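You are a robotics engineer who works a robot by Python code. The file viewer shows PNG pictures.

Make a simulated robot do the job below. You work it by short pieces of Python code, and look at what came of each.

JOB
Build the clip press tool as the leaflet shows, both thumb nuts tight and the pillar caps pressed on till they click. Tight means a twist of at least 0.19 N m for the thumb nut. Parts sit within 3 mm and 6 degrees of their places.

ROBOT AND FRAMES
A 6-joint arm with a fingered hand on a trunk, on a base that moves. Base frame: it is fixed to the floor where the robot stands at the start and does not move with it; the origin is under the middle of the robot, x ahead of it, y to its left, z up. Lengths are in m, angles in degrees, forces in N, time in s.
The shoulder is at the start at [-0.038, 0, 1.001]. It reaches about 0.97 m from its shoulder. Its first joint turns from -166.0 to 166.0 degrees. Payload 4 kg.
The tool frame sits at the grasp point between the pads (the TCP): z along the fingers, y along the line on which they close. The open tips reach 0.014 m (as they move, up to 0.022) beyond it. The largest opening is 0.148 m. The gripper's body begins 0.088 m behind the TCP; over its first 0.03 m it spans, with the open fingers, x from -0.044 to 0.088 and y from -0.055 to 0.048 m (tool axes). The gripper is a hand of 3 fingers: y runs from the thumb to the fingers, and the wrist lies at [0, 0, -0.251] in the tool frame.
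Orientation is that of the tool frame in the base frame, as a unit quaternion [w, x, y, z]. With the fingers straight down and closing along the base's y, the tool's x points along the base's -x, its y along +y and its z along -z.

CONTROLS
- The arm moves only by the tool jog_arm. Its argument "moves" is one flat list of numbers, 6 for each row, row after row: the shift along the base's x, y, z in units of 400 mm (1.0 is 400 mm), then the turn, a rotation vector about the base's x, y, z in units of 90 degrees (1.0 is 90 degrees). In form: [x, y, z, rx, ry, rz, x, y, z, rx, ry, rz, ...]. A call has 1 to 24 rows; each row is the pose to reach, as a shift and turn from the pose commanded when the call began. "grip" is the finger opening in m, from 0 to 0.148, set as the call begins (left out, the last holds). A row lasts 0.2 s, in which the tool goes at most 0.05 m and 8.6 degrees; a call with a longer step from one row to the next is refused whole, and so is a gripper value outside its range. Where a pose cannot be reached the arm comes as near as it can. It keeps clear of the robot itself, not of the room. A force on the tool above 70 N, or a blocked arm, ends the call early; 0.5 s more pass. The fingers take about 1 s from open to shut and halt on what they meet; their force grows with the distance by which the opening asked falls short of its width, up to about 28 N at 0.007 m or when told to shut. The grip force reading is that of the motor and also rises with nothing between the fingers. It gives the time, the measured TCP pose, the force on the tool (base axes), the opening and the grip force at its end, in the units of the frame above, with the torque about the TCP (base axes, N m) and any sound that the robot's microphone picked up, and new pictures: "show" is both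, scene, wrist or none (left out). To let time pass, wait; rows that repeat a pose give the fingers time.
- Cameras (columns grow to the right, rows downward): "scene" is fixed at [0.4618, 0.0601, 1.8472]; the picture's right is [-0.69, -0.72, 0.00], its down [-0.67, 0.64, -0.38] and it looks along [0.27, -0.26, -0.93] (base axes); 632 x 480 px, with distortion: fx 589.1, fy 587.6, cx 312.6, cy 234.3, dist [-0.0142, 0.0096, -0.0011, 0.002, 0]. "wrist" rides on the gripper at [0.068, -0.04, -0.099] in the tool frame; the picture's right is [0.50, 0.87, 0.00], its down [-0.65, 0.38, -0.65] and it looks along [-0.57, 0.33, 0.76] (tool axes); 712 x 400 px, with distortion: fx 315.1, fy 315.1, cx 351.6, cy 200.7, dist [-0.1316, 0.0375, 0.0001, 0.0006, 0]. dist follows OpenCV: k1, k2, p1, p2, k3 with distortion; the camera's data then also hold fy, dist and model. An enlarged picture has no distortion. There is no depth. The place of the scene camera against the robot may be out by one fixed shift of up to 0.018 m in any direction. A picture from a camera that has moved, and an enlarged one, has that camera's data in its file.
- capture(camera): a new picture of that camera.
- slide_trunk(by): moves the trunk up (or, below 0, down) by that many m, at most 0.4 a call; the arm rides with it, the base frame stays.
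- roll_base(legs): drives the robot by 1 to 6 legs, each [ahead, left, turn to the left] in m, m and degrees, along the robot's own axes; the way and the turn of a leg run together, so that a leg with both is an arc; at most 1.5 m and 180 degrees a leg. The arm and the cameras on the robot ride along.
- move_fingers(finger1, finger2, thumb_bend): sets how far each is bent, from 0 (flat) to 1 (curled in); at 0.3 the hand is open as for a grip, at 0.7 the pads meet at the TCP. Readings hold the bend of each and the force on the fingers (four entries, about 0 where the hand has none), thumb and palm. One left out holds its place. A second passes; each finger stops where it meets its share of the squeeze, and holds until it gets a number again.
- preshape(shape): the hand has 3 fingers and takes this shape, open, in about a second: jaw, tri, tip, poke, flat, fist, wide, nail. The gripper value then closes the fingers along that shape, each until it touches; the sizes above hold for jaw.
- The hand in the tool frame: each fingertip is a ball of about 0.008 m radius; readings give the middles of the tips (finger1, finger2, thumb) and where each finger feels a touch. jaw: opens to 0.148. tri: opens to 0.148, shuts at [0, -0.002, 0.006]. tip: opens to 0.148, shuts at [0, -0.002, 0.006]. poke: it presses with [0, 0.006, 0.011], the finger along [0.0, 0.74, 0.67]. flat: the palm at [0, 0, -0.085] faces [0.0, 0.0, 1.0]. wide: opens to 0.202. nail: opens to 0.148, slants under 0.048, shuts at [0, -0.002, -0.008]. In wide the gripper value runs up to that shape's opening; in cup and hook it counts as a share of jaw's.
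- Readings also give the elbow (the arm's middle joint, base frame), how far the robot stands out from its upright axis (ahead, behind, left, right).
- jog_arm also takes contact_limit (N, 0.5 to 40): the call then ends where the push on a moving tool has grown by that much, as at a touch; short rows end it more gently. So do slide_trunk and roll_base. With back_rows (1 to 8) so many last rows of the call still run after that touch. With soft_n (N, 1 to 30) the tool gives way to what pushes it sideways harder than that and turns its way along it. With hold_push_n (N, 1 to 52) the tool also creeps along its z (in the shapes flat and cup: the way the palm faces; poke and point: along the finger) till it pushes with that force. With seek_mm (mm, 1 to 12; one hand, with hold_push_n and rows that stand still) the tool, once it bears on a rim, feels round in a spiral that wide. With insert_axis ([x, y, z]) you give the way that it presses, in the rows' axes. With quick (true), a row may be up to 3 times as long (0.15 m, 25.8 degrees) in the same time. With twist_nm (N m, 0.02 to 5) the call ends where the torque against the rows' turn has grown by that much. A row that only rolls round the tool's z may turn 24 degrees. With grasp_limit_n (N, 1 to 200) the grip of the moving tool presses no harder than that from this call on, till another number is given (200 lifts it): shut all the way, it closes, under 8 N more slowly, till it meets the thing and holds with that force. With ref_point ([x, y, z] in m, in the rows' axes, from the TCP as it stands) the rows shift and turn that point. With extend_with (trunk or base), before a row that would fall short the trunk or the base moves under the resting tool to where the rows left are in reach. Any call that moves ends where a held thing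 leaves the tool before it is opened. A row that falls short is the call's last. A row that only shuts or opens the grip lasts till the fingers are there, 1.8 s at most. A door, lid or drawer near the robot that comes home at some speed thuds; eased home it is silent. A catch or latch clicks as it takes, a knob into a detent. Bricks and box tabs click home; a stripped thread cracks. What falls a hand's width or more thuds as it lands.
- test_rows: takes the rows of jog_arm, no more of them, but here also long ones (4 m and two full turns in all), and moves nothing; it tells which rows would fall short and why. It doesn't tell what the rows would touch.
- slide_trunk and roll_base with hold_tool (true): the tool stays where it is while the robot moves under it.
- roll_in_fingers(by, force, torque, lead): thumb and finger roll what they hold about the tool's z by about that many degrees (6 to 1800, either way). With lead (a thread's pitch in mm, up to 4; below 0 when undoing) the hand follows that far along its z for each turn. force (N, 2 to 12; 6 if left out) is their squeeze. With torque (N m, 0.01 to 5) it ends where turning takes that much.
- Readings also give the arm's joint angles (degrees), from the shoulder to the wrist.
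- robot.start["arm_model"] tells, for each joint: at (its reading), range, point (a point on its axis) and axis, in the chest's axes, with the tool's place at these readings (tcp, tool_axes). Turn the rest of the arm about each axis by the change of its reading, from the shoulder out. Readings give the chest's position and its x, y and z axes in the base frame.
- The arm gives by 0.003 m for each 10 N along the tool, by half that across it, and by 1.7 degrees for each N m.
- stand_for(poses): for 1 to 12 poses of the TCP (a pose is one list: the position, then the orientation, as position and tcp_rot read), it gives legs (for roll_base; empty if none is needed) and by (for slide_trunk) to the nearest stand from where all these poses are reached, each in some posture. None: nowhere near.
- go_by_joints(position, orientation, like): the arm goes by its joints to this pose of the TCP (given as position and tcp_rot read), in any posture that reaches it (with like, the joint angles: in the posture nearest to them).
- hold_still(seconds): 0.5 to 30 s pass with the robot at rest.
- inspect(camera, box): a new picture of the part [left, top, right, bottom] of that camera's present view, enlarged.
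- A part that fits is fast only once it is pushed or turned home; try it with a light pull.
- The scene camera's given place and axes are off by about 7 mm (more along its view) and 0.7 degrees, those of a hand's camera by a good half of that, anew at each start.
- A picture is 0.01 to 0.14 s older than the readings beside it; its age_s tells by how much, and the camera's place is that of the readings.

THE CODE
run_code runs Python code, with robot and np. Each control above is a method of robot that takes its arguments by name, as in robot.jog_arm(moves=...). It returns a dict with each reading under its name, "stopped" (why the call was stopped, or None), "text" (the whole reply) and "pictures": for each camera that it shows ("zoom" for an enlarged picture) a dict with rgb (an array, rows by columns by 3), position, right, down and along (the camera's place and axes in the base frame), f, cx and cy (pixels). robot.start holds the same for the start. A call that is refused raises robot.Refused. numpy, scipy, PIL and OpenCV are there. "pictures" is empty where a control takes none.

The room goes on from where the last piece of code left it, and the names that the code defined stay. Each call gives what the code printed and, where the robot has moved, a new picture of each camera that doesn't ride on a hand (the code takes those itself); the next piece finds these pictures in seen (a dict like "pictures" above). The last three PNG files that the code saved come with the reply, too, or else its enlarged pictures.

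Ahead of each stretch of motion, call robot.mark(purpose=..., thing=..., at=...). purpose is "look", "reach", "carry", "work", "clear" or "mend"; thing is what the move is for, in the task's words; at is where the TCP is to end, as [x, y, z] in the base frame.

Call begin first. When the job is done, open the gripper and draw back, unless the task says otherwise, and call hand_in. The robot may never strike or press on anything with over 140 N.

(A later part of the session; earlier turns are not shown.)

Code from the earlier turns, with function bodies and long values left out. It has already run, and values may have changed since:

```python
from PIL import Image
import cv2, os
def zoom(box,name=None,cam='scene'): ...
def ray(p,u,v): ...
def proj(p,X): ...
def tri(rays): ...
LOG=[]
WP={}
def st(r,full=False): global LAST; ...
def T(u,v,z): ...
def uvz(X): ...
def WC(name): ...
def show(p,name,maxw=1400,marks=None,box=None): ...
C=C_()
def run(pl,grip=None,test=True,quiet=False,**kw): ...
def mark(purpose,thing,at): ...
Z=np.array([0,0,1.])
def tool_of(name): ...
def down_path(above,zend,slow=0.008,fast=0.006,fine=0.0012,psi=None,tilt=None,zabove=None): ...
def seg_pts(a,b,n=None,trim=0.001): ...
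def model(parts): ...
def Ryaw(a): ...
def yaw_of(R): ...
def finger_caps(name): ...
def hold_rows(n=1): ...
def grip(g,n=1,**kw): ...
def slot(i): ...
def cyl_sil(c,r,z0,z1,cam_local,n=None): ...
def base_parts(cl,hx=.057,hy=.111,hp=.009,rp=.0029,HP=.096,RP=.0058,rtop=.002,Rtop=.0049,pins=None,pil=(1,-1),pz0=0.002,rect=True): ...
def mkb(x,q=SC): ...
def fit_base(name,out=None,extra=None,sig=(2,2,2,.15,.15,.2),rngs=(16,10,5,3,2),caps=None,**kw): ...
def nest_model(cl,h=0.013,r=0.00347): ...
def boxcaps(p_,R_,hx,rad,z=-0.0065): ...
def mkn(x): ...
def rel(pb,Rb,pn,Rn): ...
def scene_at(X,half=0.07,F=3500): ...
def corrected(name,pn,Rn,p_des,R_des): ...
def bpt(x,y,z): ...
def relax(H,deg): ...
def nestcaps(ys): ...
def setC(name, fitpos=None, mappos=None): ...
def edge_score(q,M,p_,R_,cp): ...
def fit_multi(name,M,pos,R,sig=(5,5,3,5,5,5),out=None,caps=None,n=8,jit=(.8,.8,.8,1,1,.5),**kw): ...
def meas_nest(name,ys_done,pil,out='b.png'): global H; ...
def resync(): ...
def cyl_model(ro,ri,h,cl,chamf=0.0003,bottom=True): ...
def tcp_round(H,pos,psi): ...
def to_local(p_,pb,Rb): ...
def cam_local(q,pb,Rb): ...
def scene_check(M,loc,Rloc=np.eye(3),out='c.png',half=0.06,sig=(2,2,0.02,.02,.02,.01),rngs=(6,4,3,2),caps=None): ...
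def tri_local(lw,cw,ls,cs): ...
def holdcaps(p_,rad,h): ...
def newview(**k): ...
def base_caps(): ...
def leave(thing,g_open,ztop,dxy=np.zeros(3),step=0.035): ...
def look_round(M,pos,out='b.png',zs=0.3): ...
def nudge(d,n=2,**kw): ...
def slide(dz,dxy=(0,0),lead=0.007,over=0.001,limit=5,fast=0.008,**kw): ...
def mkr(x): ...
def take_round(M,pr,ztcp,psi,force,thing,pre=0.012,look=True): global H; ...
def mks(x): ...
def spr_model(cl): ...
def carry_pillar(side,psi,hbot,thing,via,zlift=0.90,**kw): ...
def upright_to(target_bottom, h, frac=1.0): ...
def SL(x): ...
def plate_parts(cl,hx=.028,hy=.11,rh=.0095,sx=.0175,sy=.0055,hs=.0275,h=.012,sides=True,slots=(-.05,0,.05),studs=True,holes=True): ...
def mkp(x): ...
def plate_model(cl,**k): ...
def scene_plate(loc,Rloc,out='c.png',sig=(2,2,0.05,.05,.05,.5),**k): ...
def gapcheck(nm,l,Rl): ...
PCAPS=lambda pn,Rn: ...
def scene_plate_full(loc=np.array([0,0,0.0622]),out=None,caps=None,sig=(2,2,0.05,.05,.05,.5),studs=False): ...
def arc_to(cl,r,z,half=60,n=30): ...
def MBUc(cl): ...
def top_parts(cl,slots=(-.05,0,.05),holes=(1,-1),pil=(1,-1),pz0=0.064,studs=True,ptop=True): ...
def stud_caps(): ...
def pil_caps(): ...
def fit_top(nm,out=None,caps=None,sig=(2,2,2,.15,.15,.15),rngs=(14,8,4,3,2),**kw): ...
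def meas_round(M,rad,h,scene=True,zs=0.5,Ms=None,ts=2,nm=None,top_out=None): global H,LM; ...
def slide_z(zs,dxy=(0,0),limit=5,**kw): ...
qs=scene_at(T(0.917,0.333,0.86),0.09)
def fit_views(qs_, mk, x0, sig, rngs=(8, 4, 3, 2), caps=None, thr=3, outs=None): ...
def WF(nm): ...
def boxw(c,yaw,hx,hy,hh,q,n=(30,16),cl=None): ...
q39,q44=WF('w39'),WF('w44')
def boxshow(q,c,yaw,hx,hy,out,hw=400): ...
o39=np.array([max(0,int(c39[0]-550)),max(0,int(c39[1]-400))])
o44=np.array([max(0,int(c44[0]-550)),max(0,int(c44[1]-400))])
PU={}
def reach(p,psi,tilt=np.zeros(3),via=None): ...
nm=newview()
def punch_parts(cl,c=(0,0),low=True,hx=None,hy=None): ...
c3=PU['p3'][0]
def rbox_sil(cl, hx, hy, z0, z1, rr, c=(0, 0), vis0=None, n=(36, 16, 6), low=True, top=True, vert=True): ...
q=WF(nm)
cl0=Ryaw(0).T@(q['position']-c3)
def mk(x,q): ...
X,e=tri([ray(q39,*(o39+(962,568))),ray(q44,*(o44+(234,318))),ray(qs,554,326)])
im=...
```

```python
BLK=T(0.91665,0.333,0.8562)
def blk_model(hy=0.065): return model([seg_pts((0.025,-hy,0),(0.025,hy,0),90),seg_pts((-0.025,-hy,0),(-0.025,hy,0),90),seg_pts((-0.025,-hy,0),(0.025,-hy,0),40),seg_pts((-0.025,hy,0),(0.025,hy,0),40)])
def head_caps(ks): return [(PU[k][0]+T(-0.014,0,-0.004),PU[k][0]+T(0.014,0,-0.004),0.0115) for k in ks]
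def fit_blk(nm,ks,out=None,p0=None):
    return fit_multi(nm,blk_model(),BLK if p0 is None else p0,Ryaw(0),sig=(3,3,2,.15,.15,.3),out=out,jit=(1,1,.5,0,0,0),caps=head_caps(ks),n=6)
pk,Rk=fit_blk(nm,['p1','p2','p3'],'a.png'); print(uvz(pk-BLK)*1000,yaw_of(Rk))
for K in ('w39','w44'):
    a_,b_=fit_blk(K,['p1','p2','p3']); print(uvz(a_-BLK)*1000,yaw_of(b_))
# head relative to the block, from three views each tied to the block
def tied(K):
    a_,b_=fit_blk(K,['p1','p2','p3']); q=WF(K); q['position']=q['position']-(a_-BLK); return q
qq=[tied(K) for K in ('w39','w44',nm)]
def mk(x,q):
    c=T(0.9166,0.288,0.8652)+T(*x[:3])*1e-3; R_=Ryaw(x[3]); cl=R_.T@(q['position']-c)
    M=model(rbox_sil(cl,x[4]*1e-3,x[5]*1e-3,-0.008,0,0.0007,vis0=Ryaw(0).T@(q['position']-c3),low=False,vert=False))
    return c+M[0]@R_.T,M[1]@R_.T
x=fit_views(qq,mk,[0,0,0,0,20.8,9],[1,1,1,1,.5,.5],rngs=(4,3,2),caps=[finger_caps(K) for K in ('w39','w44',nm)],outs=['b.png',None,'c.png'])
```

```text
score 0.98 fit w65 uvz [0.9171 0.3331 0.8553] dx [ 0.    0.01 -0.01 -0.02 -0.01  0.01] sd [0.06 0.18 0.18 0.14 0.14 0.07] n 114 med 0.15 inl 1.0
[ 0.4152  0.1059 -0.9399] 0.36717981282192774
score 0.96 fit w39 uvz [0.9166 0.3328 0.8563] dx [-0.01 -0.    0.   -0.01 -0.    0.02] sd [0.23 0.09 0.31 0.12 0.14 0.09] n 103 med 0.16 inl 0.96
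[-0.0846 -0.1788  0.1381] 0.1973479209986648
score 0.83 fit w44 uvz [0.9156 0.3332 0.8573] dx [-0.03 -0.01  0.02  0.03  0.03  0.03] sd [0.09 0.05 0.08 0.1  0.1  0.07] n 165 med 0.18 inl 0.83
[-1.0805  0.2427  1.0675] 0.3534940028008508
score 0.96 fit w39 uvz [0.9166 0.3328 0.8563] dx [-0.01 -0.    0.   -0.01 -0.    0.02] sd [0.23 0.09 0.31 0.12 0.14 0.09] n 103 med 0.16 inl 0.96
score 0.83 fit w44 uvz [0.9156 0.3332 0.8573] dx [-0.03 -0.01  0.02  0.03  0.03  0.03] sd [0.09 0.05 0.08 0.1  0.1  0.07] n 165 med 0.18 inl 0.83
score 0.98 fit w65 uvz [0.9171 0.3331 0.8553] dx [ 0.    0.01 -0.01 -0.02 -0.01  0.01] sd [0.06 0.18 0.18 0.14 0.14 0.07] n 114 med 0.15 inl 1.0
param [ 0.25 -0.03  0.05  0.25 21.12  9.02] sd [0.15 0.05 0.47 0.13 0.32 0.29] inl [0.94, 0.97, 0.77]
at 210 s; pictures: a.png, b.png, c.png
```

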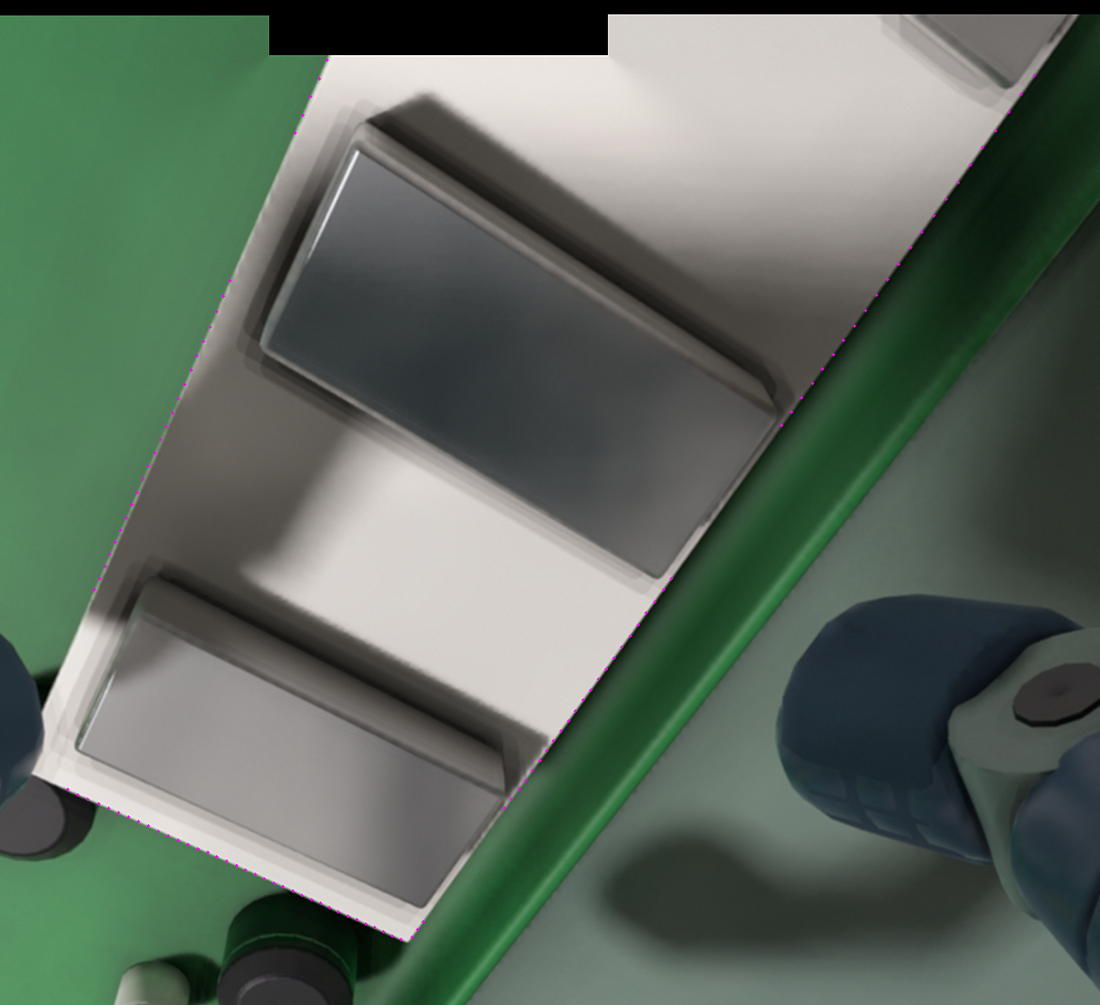

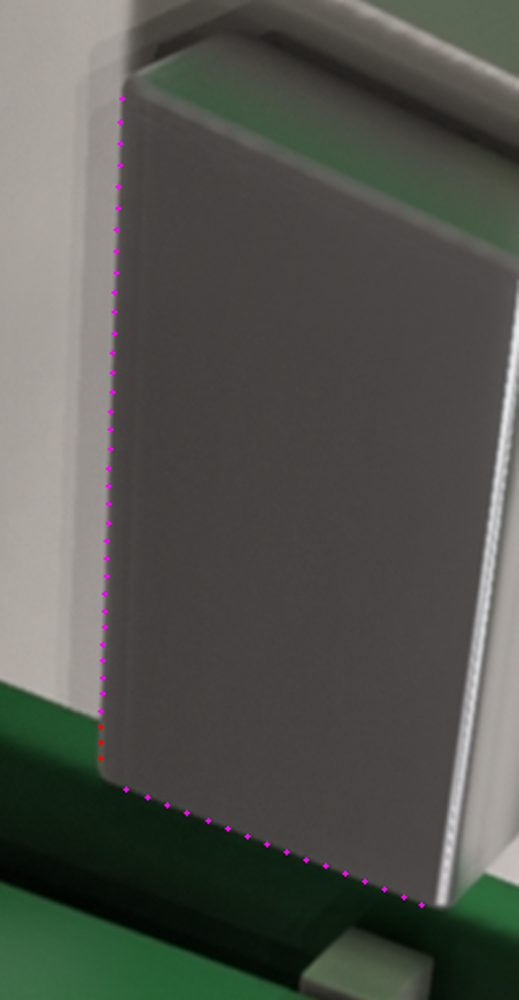

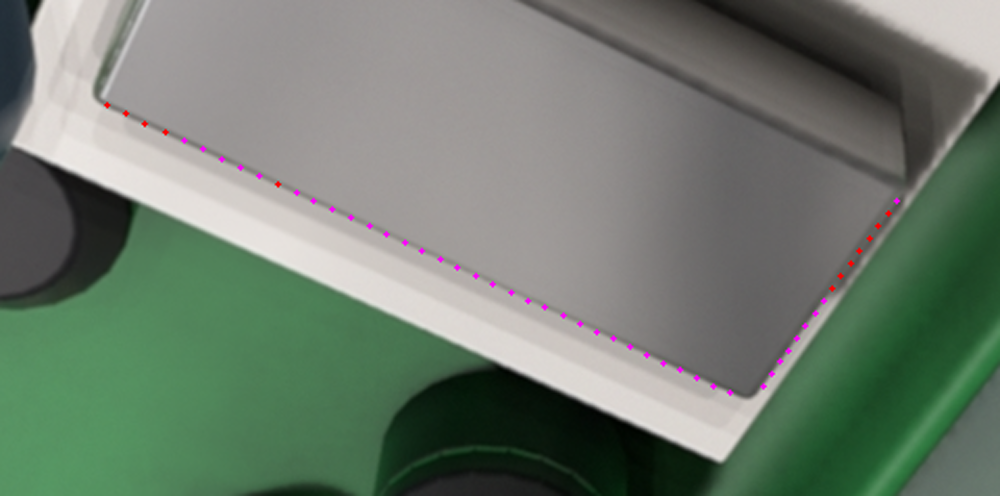

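```python
def punch_goal(pk,Rk,y,sx=1): return pk+Rk@np.array([sx*0.0135,y,0.0135])
g=punch_goal(pk,Rk,-0.045); mark('reach','punch',g)
r=run(down_path(g+0.010*Z,g[2],slow=0.006,fast=0.006,fine=0.003,psi=-89.7,tilt=np.zeros(3)),contact_limit=3)
nm=newview(); pk,Rk=fit_blk(nm,['p1','p2','p3'],'a.png',pk); P,R=tool_of(nm)
print('TCP rel head foot mm',(Rk.T@(P-pk)-np.array([0,-0.045,0]))*1000,r['fingertips'],uvz(R[:,2]))
```

```text
t 211.1 stop None | uvz [0.9299 0.2867 0.871 ] F [-0.3, 0.7, 0.4] T [-0.04, 0.02, 0.01] w 0.0778 gf 0.1 
    read-cmd mm [-0.9735 -1.47    2.1833] psi -89.81 -89.7 tilt [-0.0308  0.159 ] j [-13.5, 68.7, 0.0, 37.8, -1.5, 68.0, 14.0] chest z 1.1541
score 0.97 fit w66 uvz [0.9152 0.3339 0.8589] dx [-0.01  0.01  0.02  0.    0.    0.01] sd [0.03 0.15 0.12 0.13 0.13 0.06] n 126 med 0.13 inl 0.98
TCP rel head foot mm [13.2013 -1.8391 13.4279] [[0.0397, 0.023, 0.0067], [-0.0401, 0.0231, 0.0055], [0.0005, -0.0474, 0.0061]] [-0.0026 -0.0002 -1.    ]
at 211 s; pictures: scene, a.png
```

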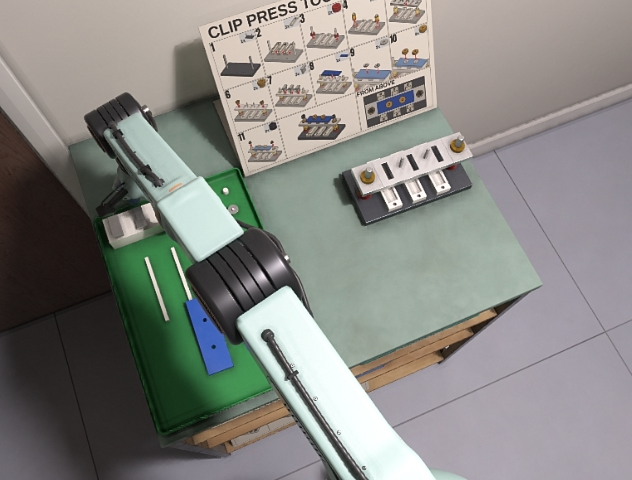

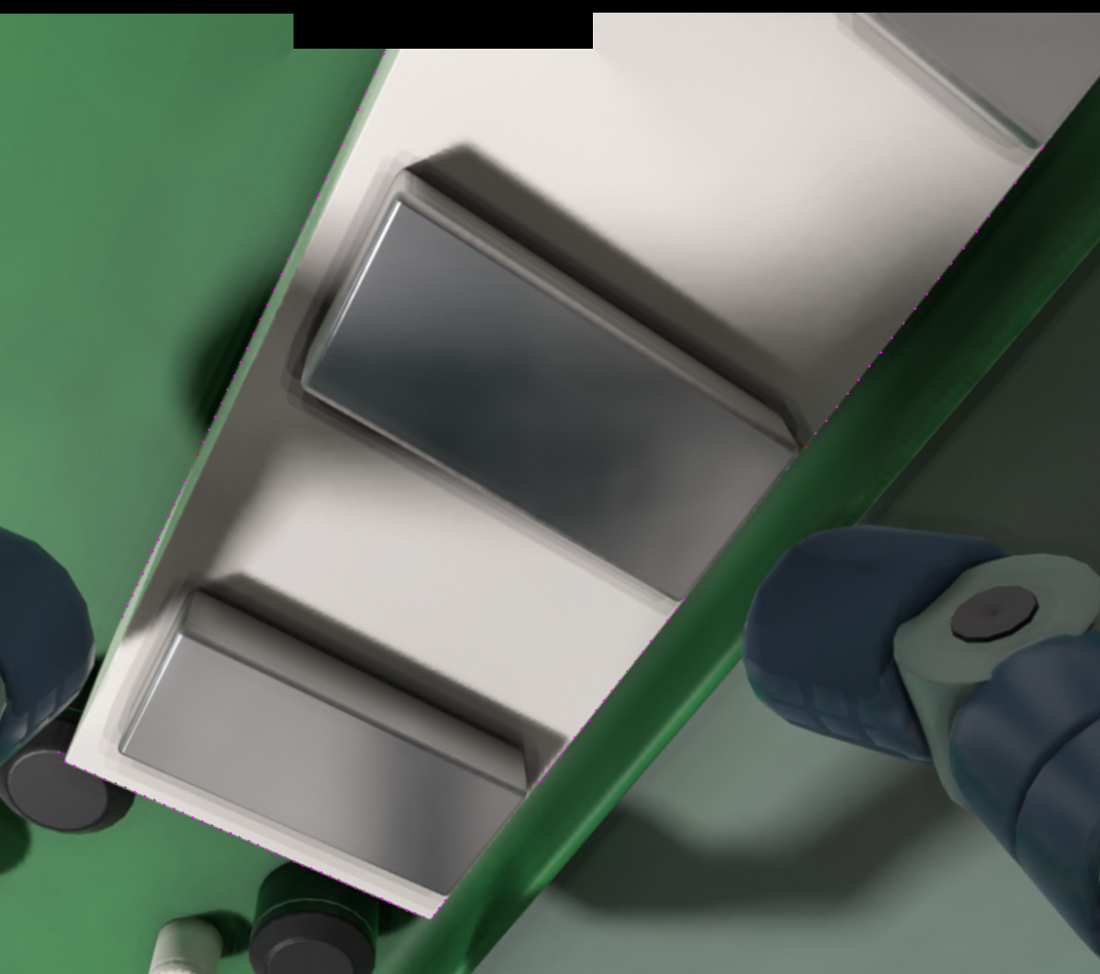

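```python
def blk_model(cl,hy=0.065):
    parts=[seg_pts((0.025,-hy,0),(0.025,hy,0),90),seg_pts((-0.025,-hy,0),(-0.025,hy,0),90),seg_pts((-0.025,-hy,0),(0.025,-hy,0),40),seg_pts((-0.025,hy,0),(0.025,hy,0),40)]
    for s_ in (1,-1):
        if s_*cl[0]>0.025: parts.append(seg_pts((s_*0.025,-hy,-0.0317),(s_*0.025,hy,-0.0317),90))
        if s_*cl[1]>hy: parts.append(seg_pts((-0.025,s_*hy,-0.0317),(0.025,s_*hy,-0.0317),40))
    return model(parts)
def fit_blk(nm,ks,out=None,p0=None):
    cl=Ryaw(0).T@(WC(nm)['position']-BLK)
    return fit_multi(nm,blk_model(cl),BLK if p0 is None else p0,Ryaw(0.3),sig=(3,3,2,.15,.15,.3),out=out,jit=(.7,.7,.7,0,0,0),caps=head_caps(ks),n=12)
pk,Rk=fit_blk(nm,['p1','p2','p3'],'a.png'); P,R=tool_of(nm)
print('TCP rel head foot mm',(Rk.T@(P-pk)-np.array([0,-0.045,0]))*1000)
a_,b_=fit_blk('w65',['p1','p2','p3']); P,R=tool_of('w65'); print('w65 TCP rel',(b_.T@(P-a_)-np.array([0,-0.045,0]))*1000)
```

```text
score 0.94 fit w66 uvz [0.9162 0.3322 0.8567] dx [ 0.01 -0.   -0.01 -0.01  0.03 -0.  ] sd [0.04 0.13 0.1  0.12 0.08 0.05] n 178 med 0.16 inl 0.97
TCP rel head foot mm [12.1523 -0.1017 15.625 ]
score 0.97 fit w65 uvz [0.9171 0.3331 0.8552] dx [-0.01  0.04  0.01 -0.04 -0.04 -0.01] sd [0.04 0.14 0.13 0.13 0.09 0.06] n 150 med 0.17 inl 1.0
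w65 TCP rel [15.4875 -1.1791 30.6239]
at 211 s; pictures: a.png
```

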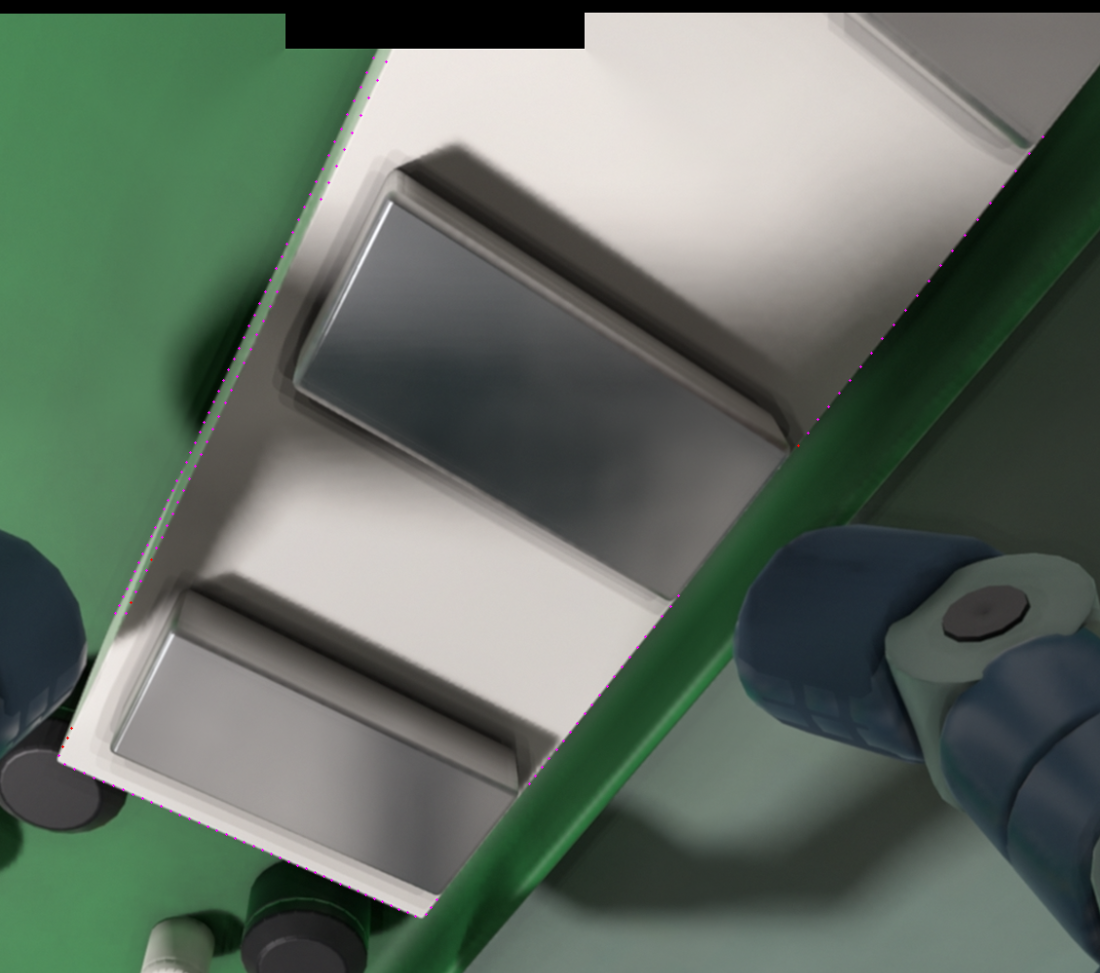

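```python
r=nudge((0.0010,0.0,-0.0021),contact_limit=3)
r=grip(0.0,grasp_limit_n=12)
nm=newview(); pk,Rk=fit_blk(nm,['p1','p2','p3'],'b.png'); P,R=tool_of(nm)
print('TCP rel head foot mm',(Rk.T@(P-pk)-np.array([0,-0.045,0]))*1000)
q=WC(nm); c=proj(q,P)[0]; show(q,'a.png',box=(c[0]-550,c[1]-450,c[0]+400,c[1]+250))
```

```text
t 211.8 stop None | uvz [0.9296 0.2873 0.8696] F [0.1, 0.2, 0.3] T [-0.02, 0.01, -0.01] w 0.0778 gf 0.1 
    read-cmd mm [-2.288  -0.9282  2.8833] psi -89.81 -89.7 tilt [-0.0308  0.159 ] j [-13.6, 69.1, 0.0, 37.3, -1.5, 68.1, 14.0] chest z 1.1541
t 214.4 stop None | uvz [0.9302 0.2865 0.8688] F [0.7, -3.0, -0.7] T [-0.02, 0.0, 0.01] w 0.0464 gf 11.5 
    tips [[0.0136, 0.0107, 0.0029], [-0.0191, 0.0117, 0.0062], [0.0001, -0.0372, 0.0049]] ff [7.3, 9.8, 0.1, 0.0, 9.5] touch [[0.0102, 0.0086, 0.0041], [-0.0178, 0.0117, 0.015], [0.0003, -0.0341, 0.0053]]
score 0.97 fit w67 uvz [0.9163 0.3336 0.8565] dx [0.   0.03 0.03 0.   0.03 0.02] sd [0.04 0.2  0.14 0.14 0.08 0.06] n 127 med 0.16 inl 0.99
TCP rel head foot mm [13.0082 -1.5902 13.3462]
at 214 s; pictures: scene, b.png, a.png
```

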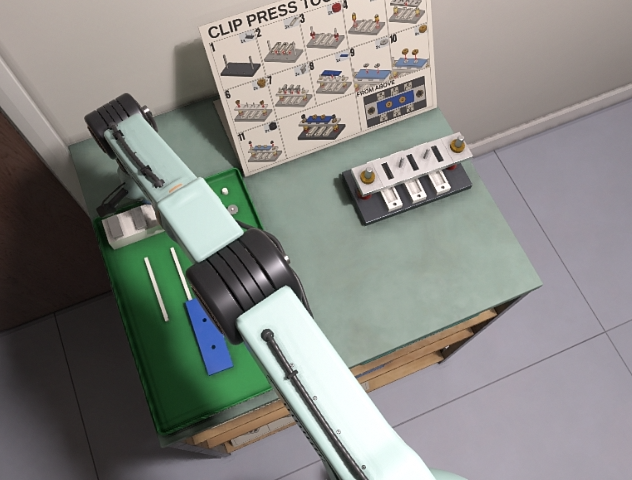

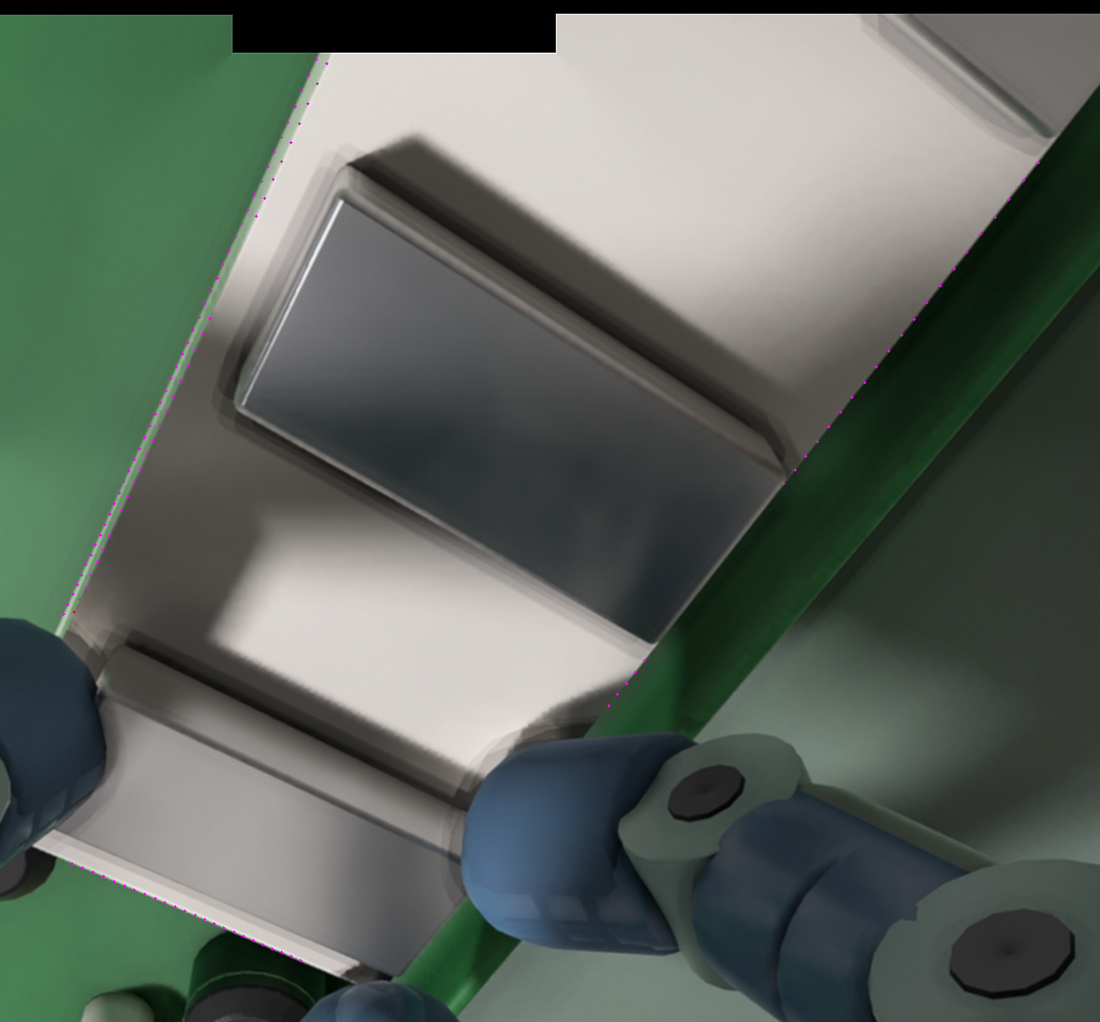

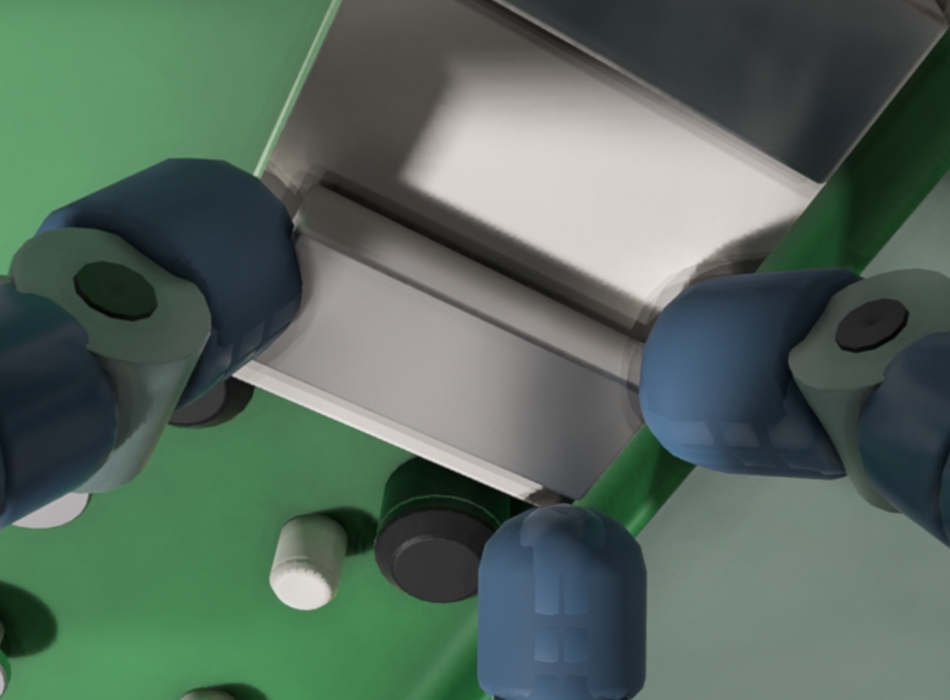

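```python
mark('carry','punch',bpt(0.0135,-0.05,0.078))
r=run([(C.p+T(0,0.0005,dz),C.psi,C.tilt) for dz in (0.0015,0.003,0.004)],contact_limit=10)
print(r['fingertips'],r['finger forces'],r['touch'])
nm=newview(); pk,Rk=fit_blk(nm,['p1','p2','p3'],None); P,R=tool_of(nm)
print('TCP rel head foot mm',(Rk.T@(P-pk)-np.array([0,-0.045,0]))*1000)
q=WC(nm); c=proj(q,P)[0]; show(q,'a.png',box=(c[0]-550,c[1]-450,c[0]+400,c[1]+250))
```

```text
t 215.5 stop None | uvz [0.9295 0.289  0.8729] F [-1.8, 0.4, 0.0] T [0.01, 0.11, -0.02] w 0.0388 gf 11.6 
    read-cmd mm [-2.3221  0.2802  2.1833] psi -89.81 -89.7 tilt [-0.0308  0.159 ] j [-13.7, 69.0, 0.0, 37.1, -1.5, 68.6, 14.1] chest z 1.1541
[[0.0134, 0.0071, 0.0028], [-0.0144, 0.0051, 0.0032], [0.0006, -0.0308, 0.0038]] [6.2, 5.1, 0.0, 0.0, 9.8, 0.0] [[0.0099, 0.0094, 0.0123], [-0.0082, 0.0069, 0.0115], [0.0013, -0.0316, 0.0112]]
score 0.91 fit w68 uvz [0.9166 0.3349 0.8574] dx [ 0.    0.02  0.01 -0.01  0.02  0.02] sd [0.05 0.2  0.14 0.14 0.09 0.06] n 125 med 0.16 inl 0.9
TCP rel head foot mm [12.016  -1.0664 17.0866]
at 216 s; pictures: scene, a.png
```

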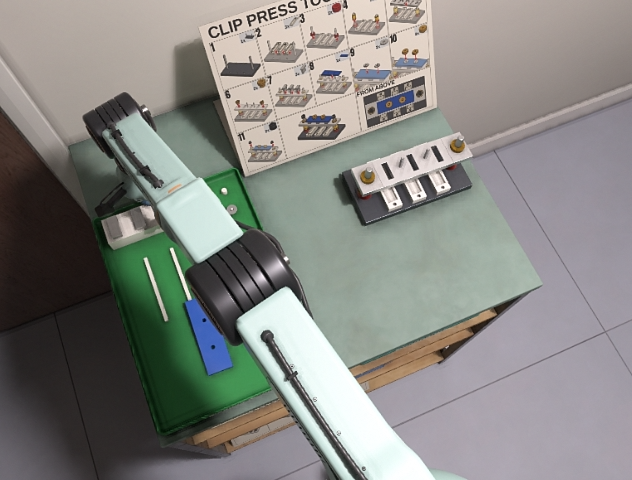

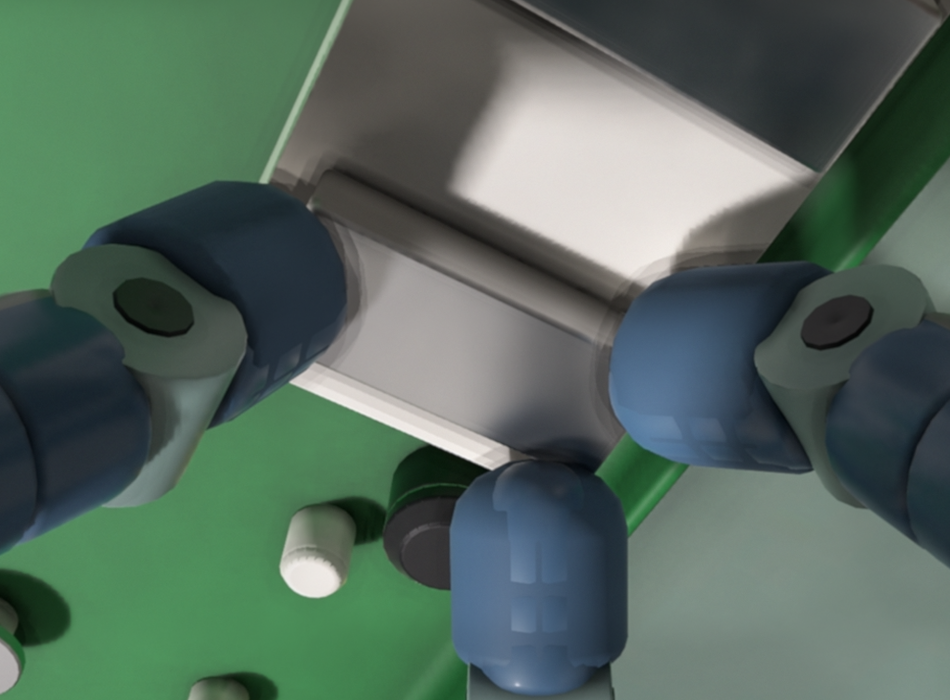

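```python
def head_model(cl,low=False,near=True):
    parts=rbox_sil(cl,0.021,0.009,-0.008,0,0.0007,low=low,vert=False)
    if near:
        s_=np.sign(cl[1]); parts.append(seg_pts((-0.0195,s_*0.0084,0),(0.0195,s_*0.0084,0),36))
    return model(parts)
ims=[]
for K in ('w66','w67','w68'):
    a_,b_=fit_blk(K,['p1','p2','p3']); q=WC(K); c=a_+b_@np.array([0,-0.045,0.009])
    pts=c+np.array([(.021,.009,0),(-.021,.009,0),(-.021,-.009,0),(.021,-.009,0)])@b_.T
    # warp to the head's top plane
    gx,gy=np.meshgrid(np.linspace(-0.032,0.032,1000),np.linspace(0.024,-0.018,656))
    X=c+np.stack([gx.ravel(),gy.ravel(),0*gx.ravel()],1)@b_.T; px=proj(q,X).astype(np.float32)
    im=cv2.remap(q['rgb'],px[:,0].reshape(gx.shape),px[:,1].reshape(gx.shape),cv2.INTER_CUBIC)
    f=lambda x,y:(int((x+0.032)/0.064*999),int((0.024-y)/0.042*655))
    cv2.rectangle(im,f(-.021,.009),f(.021,-.009),(255,0,255),1); ims.append(im)
for im,f in zip(ims,'abc'): Image.fromarray(im).save(f+'.png')
```

```text
score 0.94 fit w66 uvz [0.9162 0.3322 0.8567] dx [ 0.01 -0.   -0.01 -0.01  0.03 -0.  ] sd [0.04 0.13 0.1  0.12 0.08 0.05] n 178 med 0.16 inl 0.97
score 0.97 fit w67 uvz [0.9163 0.3336 0.8565] dx [0.   0.03 0.03 0.   0.03 0.02] sd [0.04 0.2  0.14 0.14 0.08 0.06] n 127 med 0.16 inl 0.99
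score 0.91 fit w68 uvz [0.9166 0.3349 0.8574] dx [ 0.    0.02  0.01 -0.01  0.02  0.02] sd [0.05 0.2  0.14 0.14 0.09 0.06] n 125 med 0.16 inl 0.9
at 216 s; pictures: a.png, b.png, c.png
```

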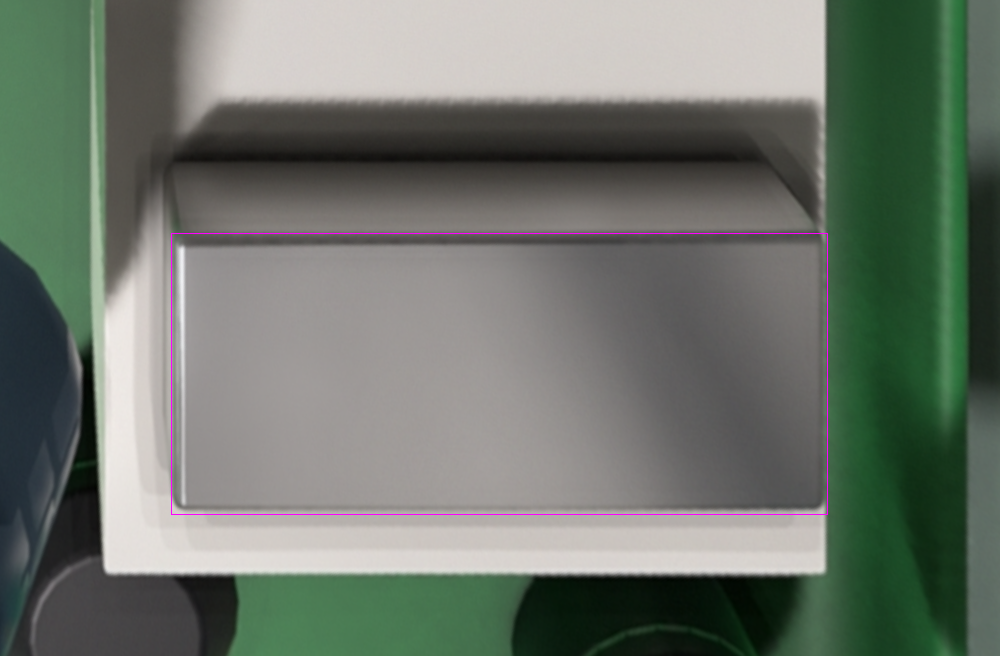

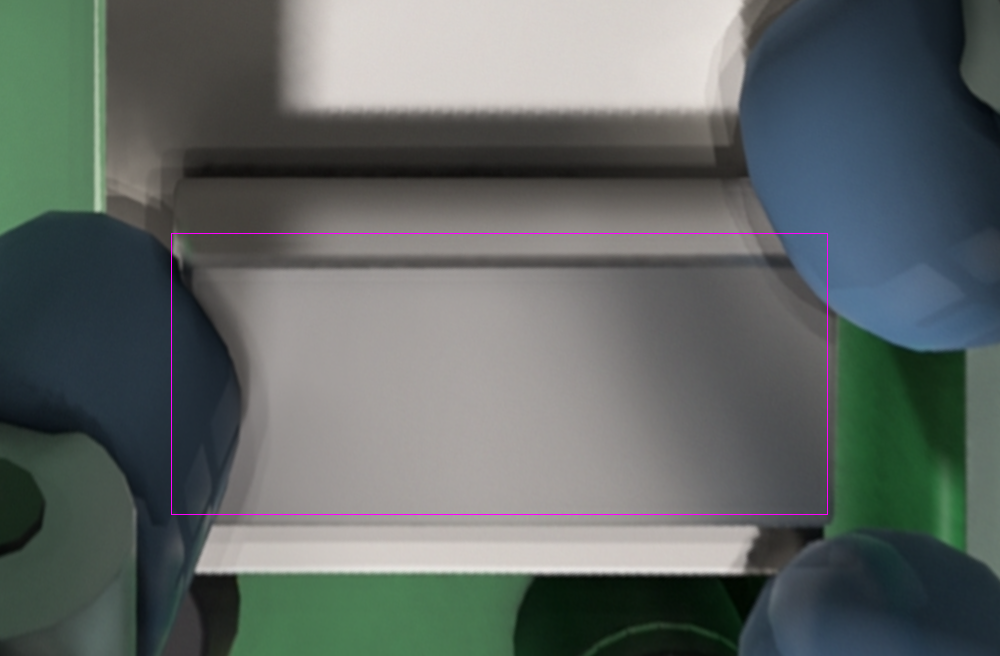

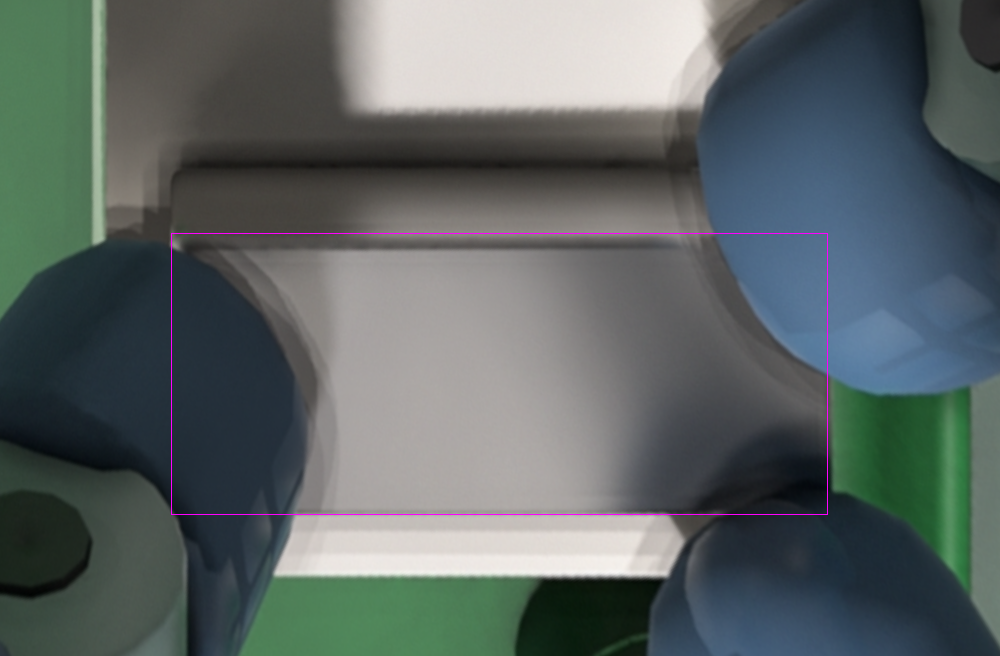

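```python
resync()
g=C.p+T(-0.0105,0.001,0.010); mark('mend','punch',g)
r=run(hold_rows(1)+[(C.p+T(0,0,0.004),C.psi,C.tilt),(C.p+T(-0.005,0.0005,0.009),C.psi,np.zeros(3)),(g,-89.7,np.zeros(3))],grip=0.06)
r=st(robot.preshape(shape='nail')); print(r['fingertips'],r['bend'],r['shape'])
r=grip(0.048); print(r['bend'])
nm=newview(); pk,Rk=fit_blk(nm,['p1','p2','p3'],None); P,R=tool_of(nm)
print('TCP rel head foot mm',(Rk.T@(P-pk)-np.array([0,-0.045,0]))*1000)
q=WC(nm); show(q,'a.png'); c=proj(q,P)[0]; show(q,'b.png',box=(c[0]-600,c[1]-400,c[0]+600,c[1]+500))
```

```text
t 217.4 stop None | uvz [0.9202 0.2897 0.884 ] F [0.3, 0.1, -0.7] T [0.0, -0.01, -0.01] w 0.0601 gf 0.1 
    read-cmd mm [ 1.1793 -0.2964  1.1   ] psi -89.81 -89.7 tilt [-0.0949  0.0641] j [-13.9, 65.0, 0.0, 43.6, -1.6, 65.9, 14.4] chest z 1.1541
t 218.3 stop None | uvz [0.9199 0.2898 0.8842] F [-0.3, -0.9, -0.1] T [-0.02, 0.03, -0.04] w 0.1403 gf 0.0 
[[0.0697, 0.0401, 0.0065], [-0.0706, 0.0402, 0.0057], [0.0005, -0.0798, 0.0074]] [0.31, 0.31, 0.32] nail
t 220.9 stop None | uvz [0.9199 0.2898 0.8842] F [-0.2, -0.5, -0.7] T [0.02, 0.0, -0.02] w 0.0487 gf 0.1 
    tips [[0.0284, 0.0158, -0.0081], [-0.0286, 0.0152, -0.0082], [-0.0003, -0.0324, -0.0072]] ff [0.0, 0.0, 0.0, 0.0, 0.0] touch None
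[0.61, 0.61, 0.49]
score 0.96 fit w69 uvz [0.9169 0.3345 0.8564] dx [-0.    0.    0.01  0.01 -0.    0.01] sd [0.05 0.16 0.13 0.13 0.08 0.05] n 160 med 0.13 inl 0.96
TCP rel head foot mm [ 2.799  -0.1163 28.1845]
at 221 s; pictures: scene, a.png, b.png
```

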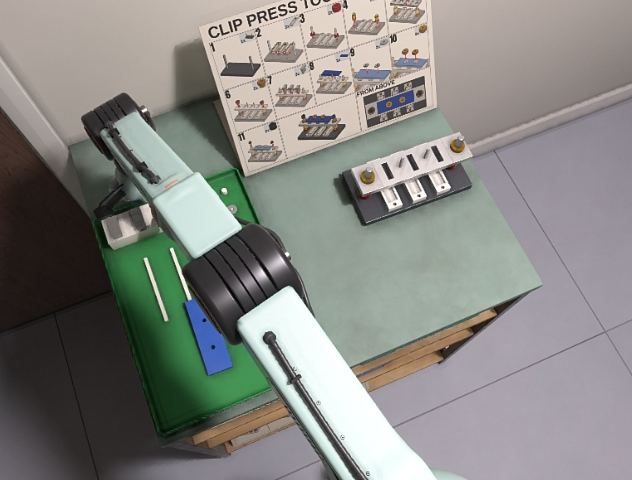

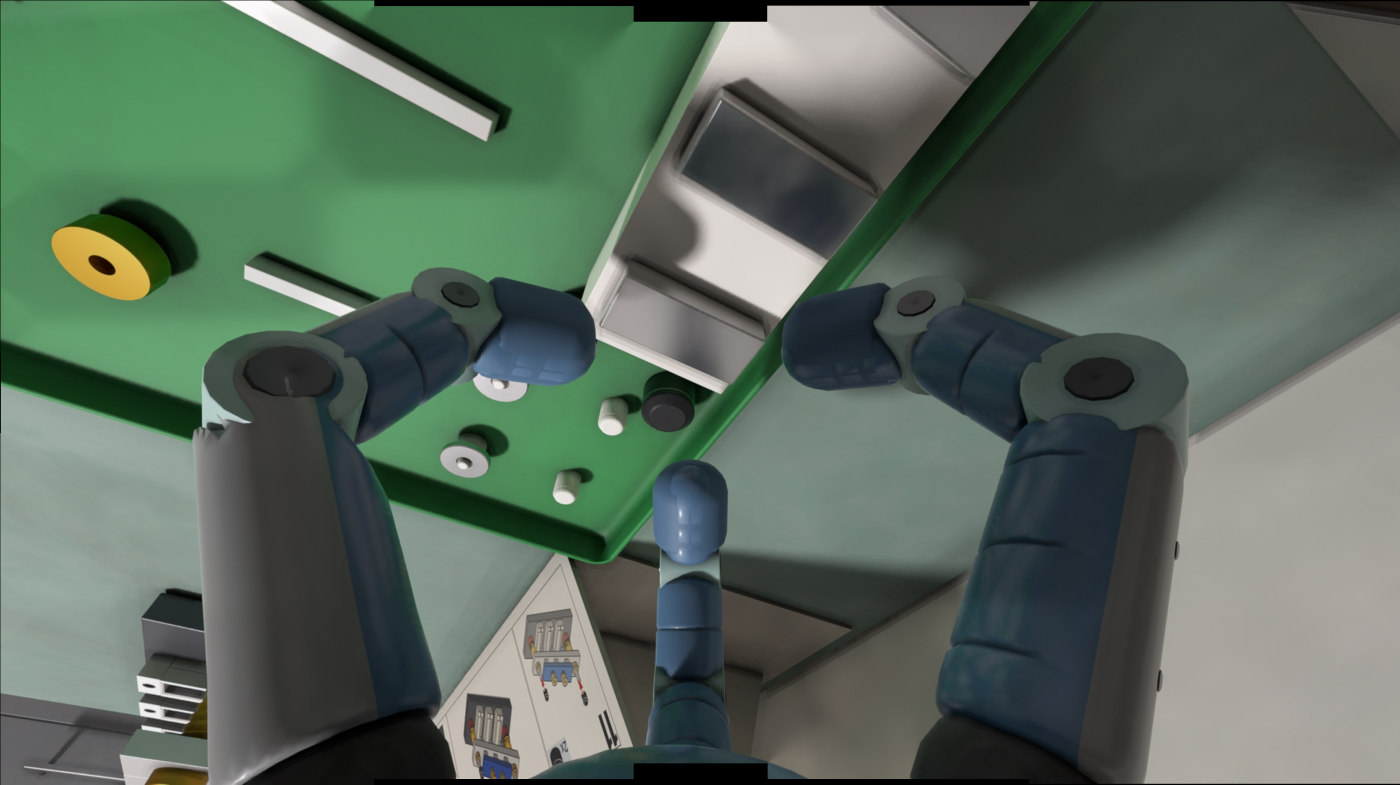

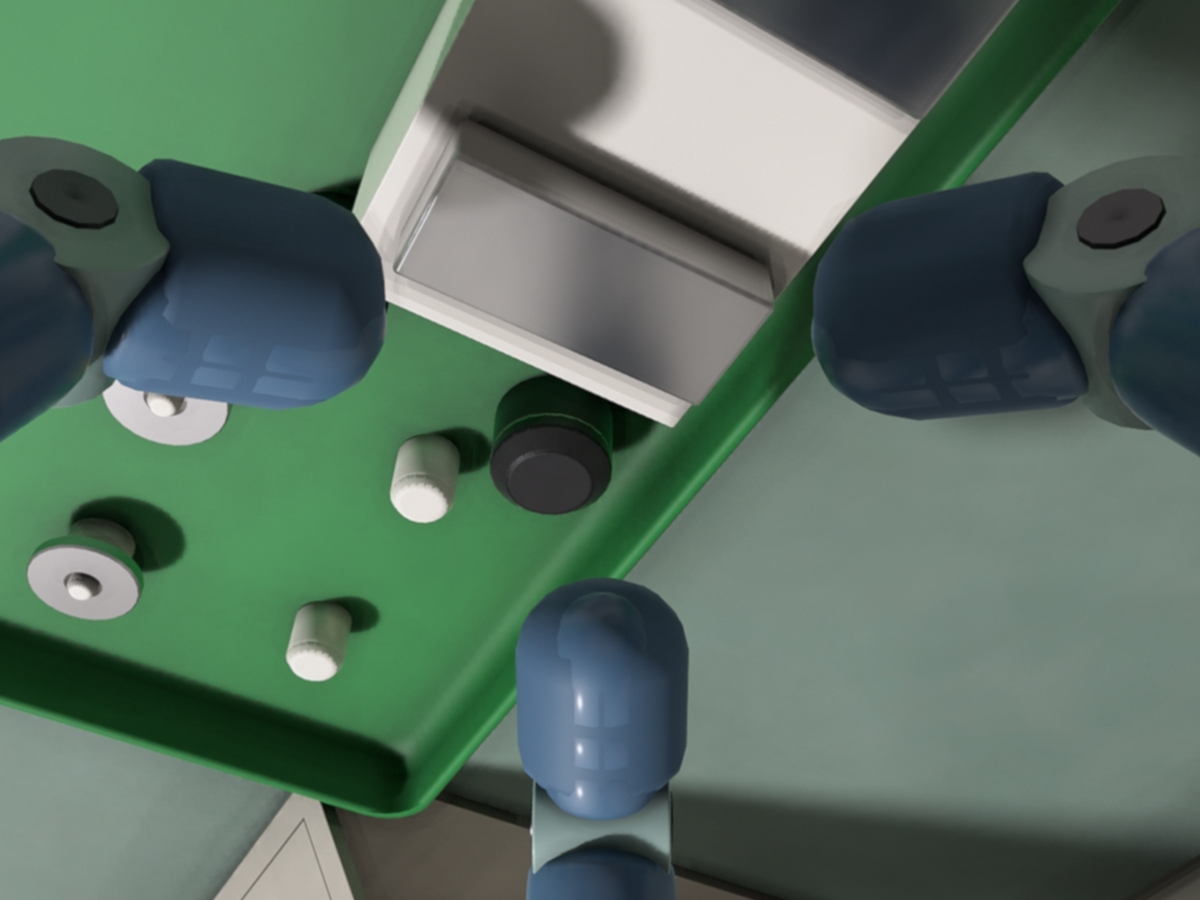

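```python
def finger_plane_pt(nm,px,fdir,off):
    q=WC(nm); P,R=tool_of(nm); o,d=ray(q,*px); o=R.T@(o-P); d=R.T@d
    e=np.array([np.cos(np.radians(fdir)),np.sin(np.radians(fdir)),0]); n=np.array([-e[1],e[0],0]); n=n*np.sign(n@o)
    t=(off-n@o)/(n@d); X=o+t*d; return np.array([X@e,X[2]])*1000
S=2848/1400
for nmx,dips,pips in [('w69',[(460,294),(915,302)],[(290,370),(1098,378)]),('w65',[(461,297),(946,274)],[(284,370),(1068,378)])]:
    tp=np.array(WP[nmx][1]['fingertips']); S=WC(nmx)['rgb'].shape[1]/1400
    for off in (0.008,0.010):
        for (fd,ti),dp,pp in zip([(-90,2),(30,0)],dips,pips):
            D=finger_plane_pt(nmx,np.array(dp)*S,fd,off); Pp=finger_plane_pt(nmx,np.array(pp)*S,fd,off+0.002); tip=np.array([np.hypot(*tp[ti,:2]),tp[ti,2]])*1000
            print(nmx,off,fd,'tip',tip.round(1),'DIP',D.round(1),'PIP',Pp.round(1),'len',np.linalg.norm(D-tip).round(1),'ang',np.degrees(np.arctan2(D[0]-tip[0],tip[1]-D[1])).round(1),'mid len',np.linalg.norm(D-Pp).round(1))
print([ (l['t'],l['fingertips'],l['touch']) for l in LOG if l.get('touch') and any(t is not None and t[2]>0.0095 for t in l['touch'])][:12])
```

```text
w69 0.008 -90 tip [32.4 -7.2] DIP [ 53.  -15.1] PIP [ 65.1 -47.4] len 22.1 ang 69.0 mid len 34.4
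w69 0.008 30 tip [32.5 -8.1] DIP [ 52.3 -16.4] PIP [ 66.3 -48.8] len 21.5 ang 67.1 mid len 35.3
w69 0.01 -90 tip [32.4 -7.2] DIP [ 52.7 -17.8] PIP [ 64.4 -49.1] len 22.9 ang 62.5 mid len 33.4
w69 0.01 30 tip [32.5 -8.1] DIP [ 52.  -19.1] PIP [ 65.6 -50.5] len 22.4 ang 60.7 mid len 34.3
w65 0.008 -90 tip [47.4  6.1] DIP [ 52.6 -15.9] PIP [ 65.6 -47.7] len 22.6 ang 13.4 mid len 34.4
w65 0.008 30 tip [45.9  6.7] DIP [ 59.2 -12.3] PIP [ 63.6 -47.2] len 23.2 ang 35.0 mid len 35.1
w65 0.01 -90 tip [47.4  6.1] DIP [ 52.3 -18.5] PIP [ 64.9 -49.4] len 25.0 ang 11.3 mid len 33.4
w65 0.01 30 tip [45.9  6.7] DIP [ 58.7 -15.1] PIP [ 63.  -48.9] len 25.3 ang 30.5 mid len 34.1
[(14.4, [[0.0267, 0.0147, 0.0065], [-0.0276, 0.0148, 0.0057], [-0.0002, -0.0312, 0.0063]], [[0.0278, 0.0114, 0.0152], None, None]), (16.4, [[0.0267, 0.0147, 0.0065], [-0.0258, 0.0155, 0.006], [-0.0002, -0.0312, 0.0063]], [[0.0268, 0.0128, 0.0146], [-0.0243, 0.0162, 0.0142], None]), (101.2, [[0.022, 0.0136, 0.0051], [-0.0218, 0.013, 0.0063], [0.0002, -0.026, 0.006]], [None, [-0.0201, 0.0145, 0.0151], [0.0026, -0.027, 0.0147]]), (101.9, [[0.0178, 0.011, 0.0064], [-0.018, 0.0102, 0.0064], [0.0005, -0.0189, 0.0074]], [[0.0131, 0.0071, 0.0058], [-0.012, 0.0088, 0.0096], [-0.0011, -0.0135, 0.0065]]), (214.4, [[0.0136, 0.0107, 0.0029], [-0.0191, 0.0117, 0.0062], [0.0001, -0.0372, 0.0049]], [[0.0102, 0.0086, 0.0041], [-0.0178, 0.0117, 0.015], [0.0003, -0.0341, 0.0053]]), (215.5, [[0.0134, 0.0071, 0.0028], [-0.0144, 0.0051, 0.0032], [0.0006, -0.0308, 0.0038]], [[0.0099, 0.0094, 0.0123], [-0.0082, 0.0069, 0.0115], [0.0013, -0.0316, 0.0112]])]
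at 221 s; pictures: none, as the robot has not moved
```

```python
g=C.p+T(0.0107,0,-0.008); mark('reach','punch',g-0.018*Z)
r=run([(C.p+(g-C.p)*f,C.psi,C.tilt) for f in (0.4,0.8,1)],grip=0.074)
print(r['fingertips'],r['bend'])
nm=newview(); pk,Rk=fit_blk(nm,['p1','p2','p3'],None); P,R=tool_of(nm)
print('TCP rel head foot mm',(Rk.T@(P-pk)-np.array([0,-0.045,0]))*1000)
q=WC(nm); show(q,'a.png')
```

```text
t 221.8 stop None | uvz [0.93   0.2893 0.8748] F [-0.3, -0.3, -0.3] T [-0.05, 0.01, -0.05] w 0.0734 gf 0.0 
    read-cmd mm [ 0.3205 -0.6852 -0.1   ] psi -89.65 -89.7 tilt [-0.2871 -0.221 ] j [-13.8, 68.3, 0.0, 38.1, -1.8, 67.9, 14.3] chest z 1.154
[[0.039, 0.0235, 0.006], [-0.0394, 0.0212, 0.0056], [-0.0001, -0.0445, 0.0051]] [0.5, 0.5, 0.5]
score 0.92 fit w70 uvz [0.9149 0.3343 0.8556] dx [0.01 0.   0.01 0.02 0.04 0.02] sd [0.03 0.18 0.11 0.13 0.08 0.06] n 134 med 0.17 inl 0.94
TCP rel head foot mm [12.5786 -0.4328 19.4586]
at 222 s; pictures: scene, a.png
```

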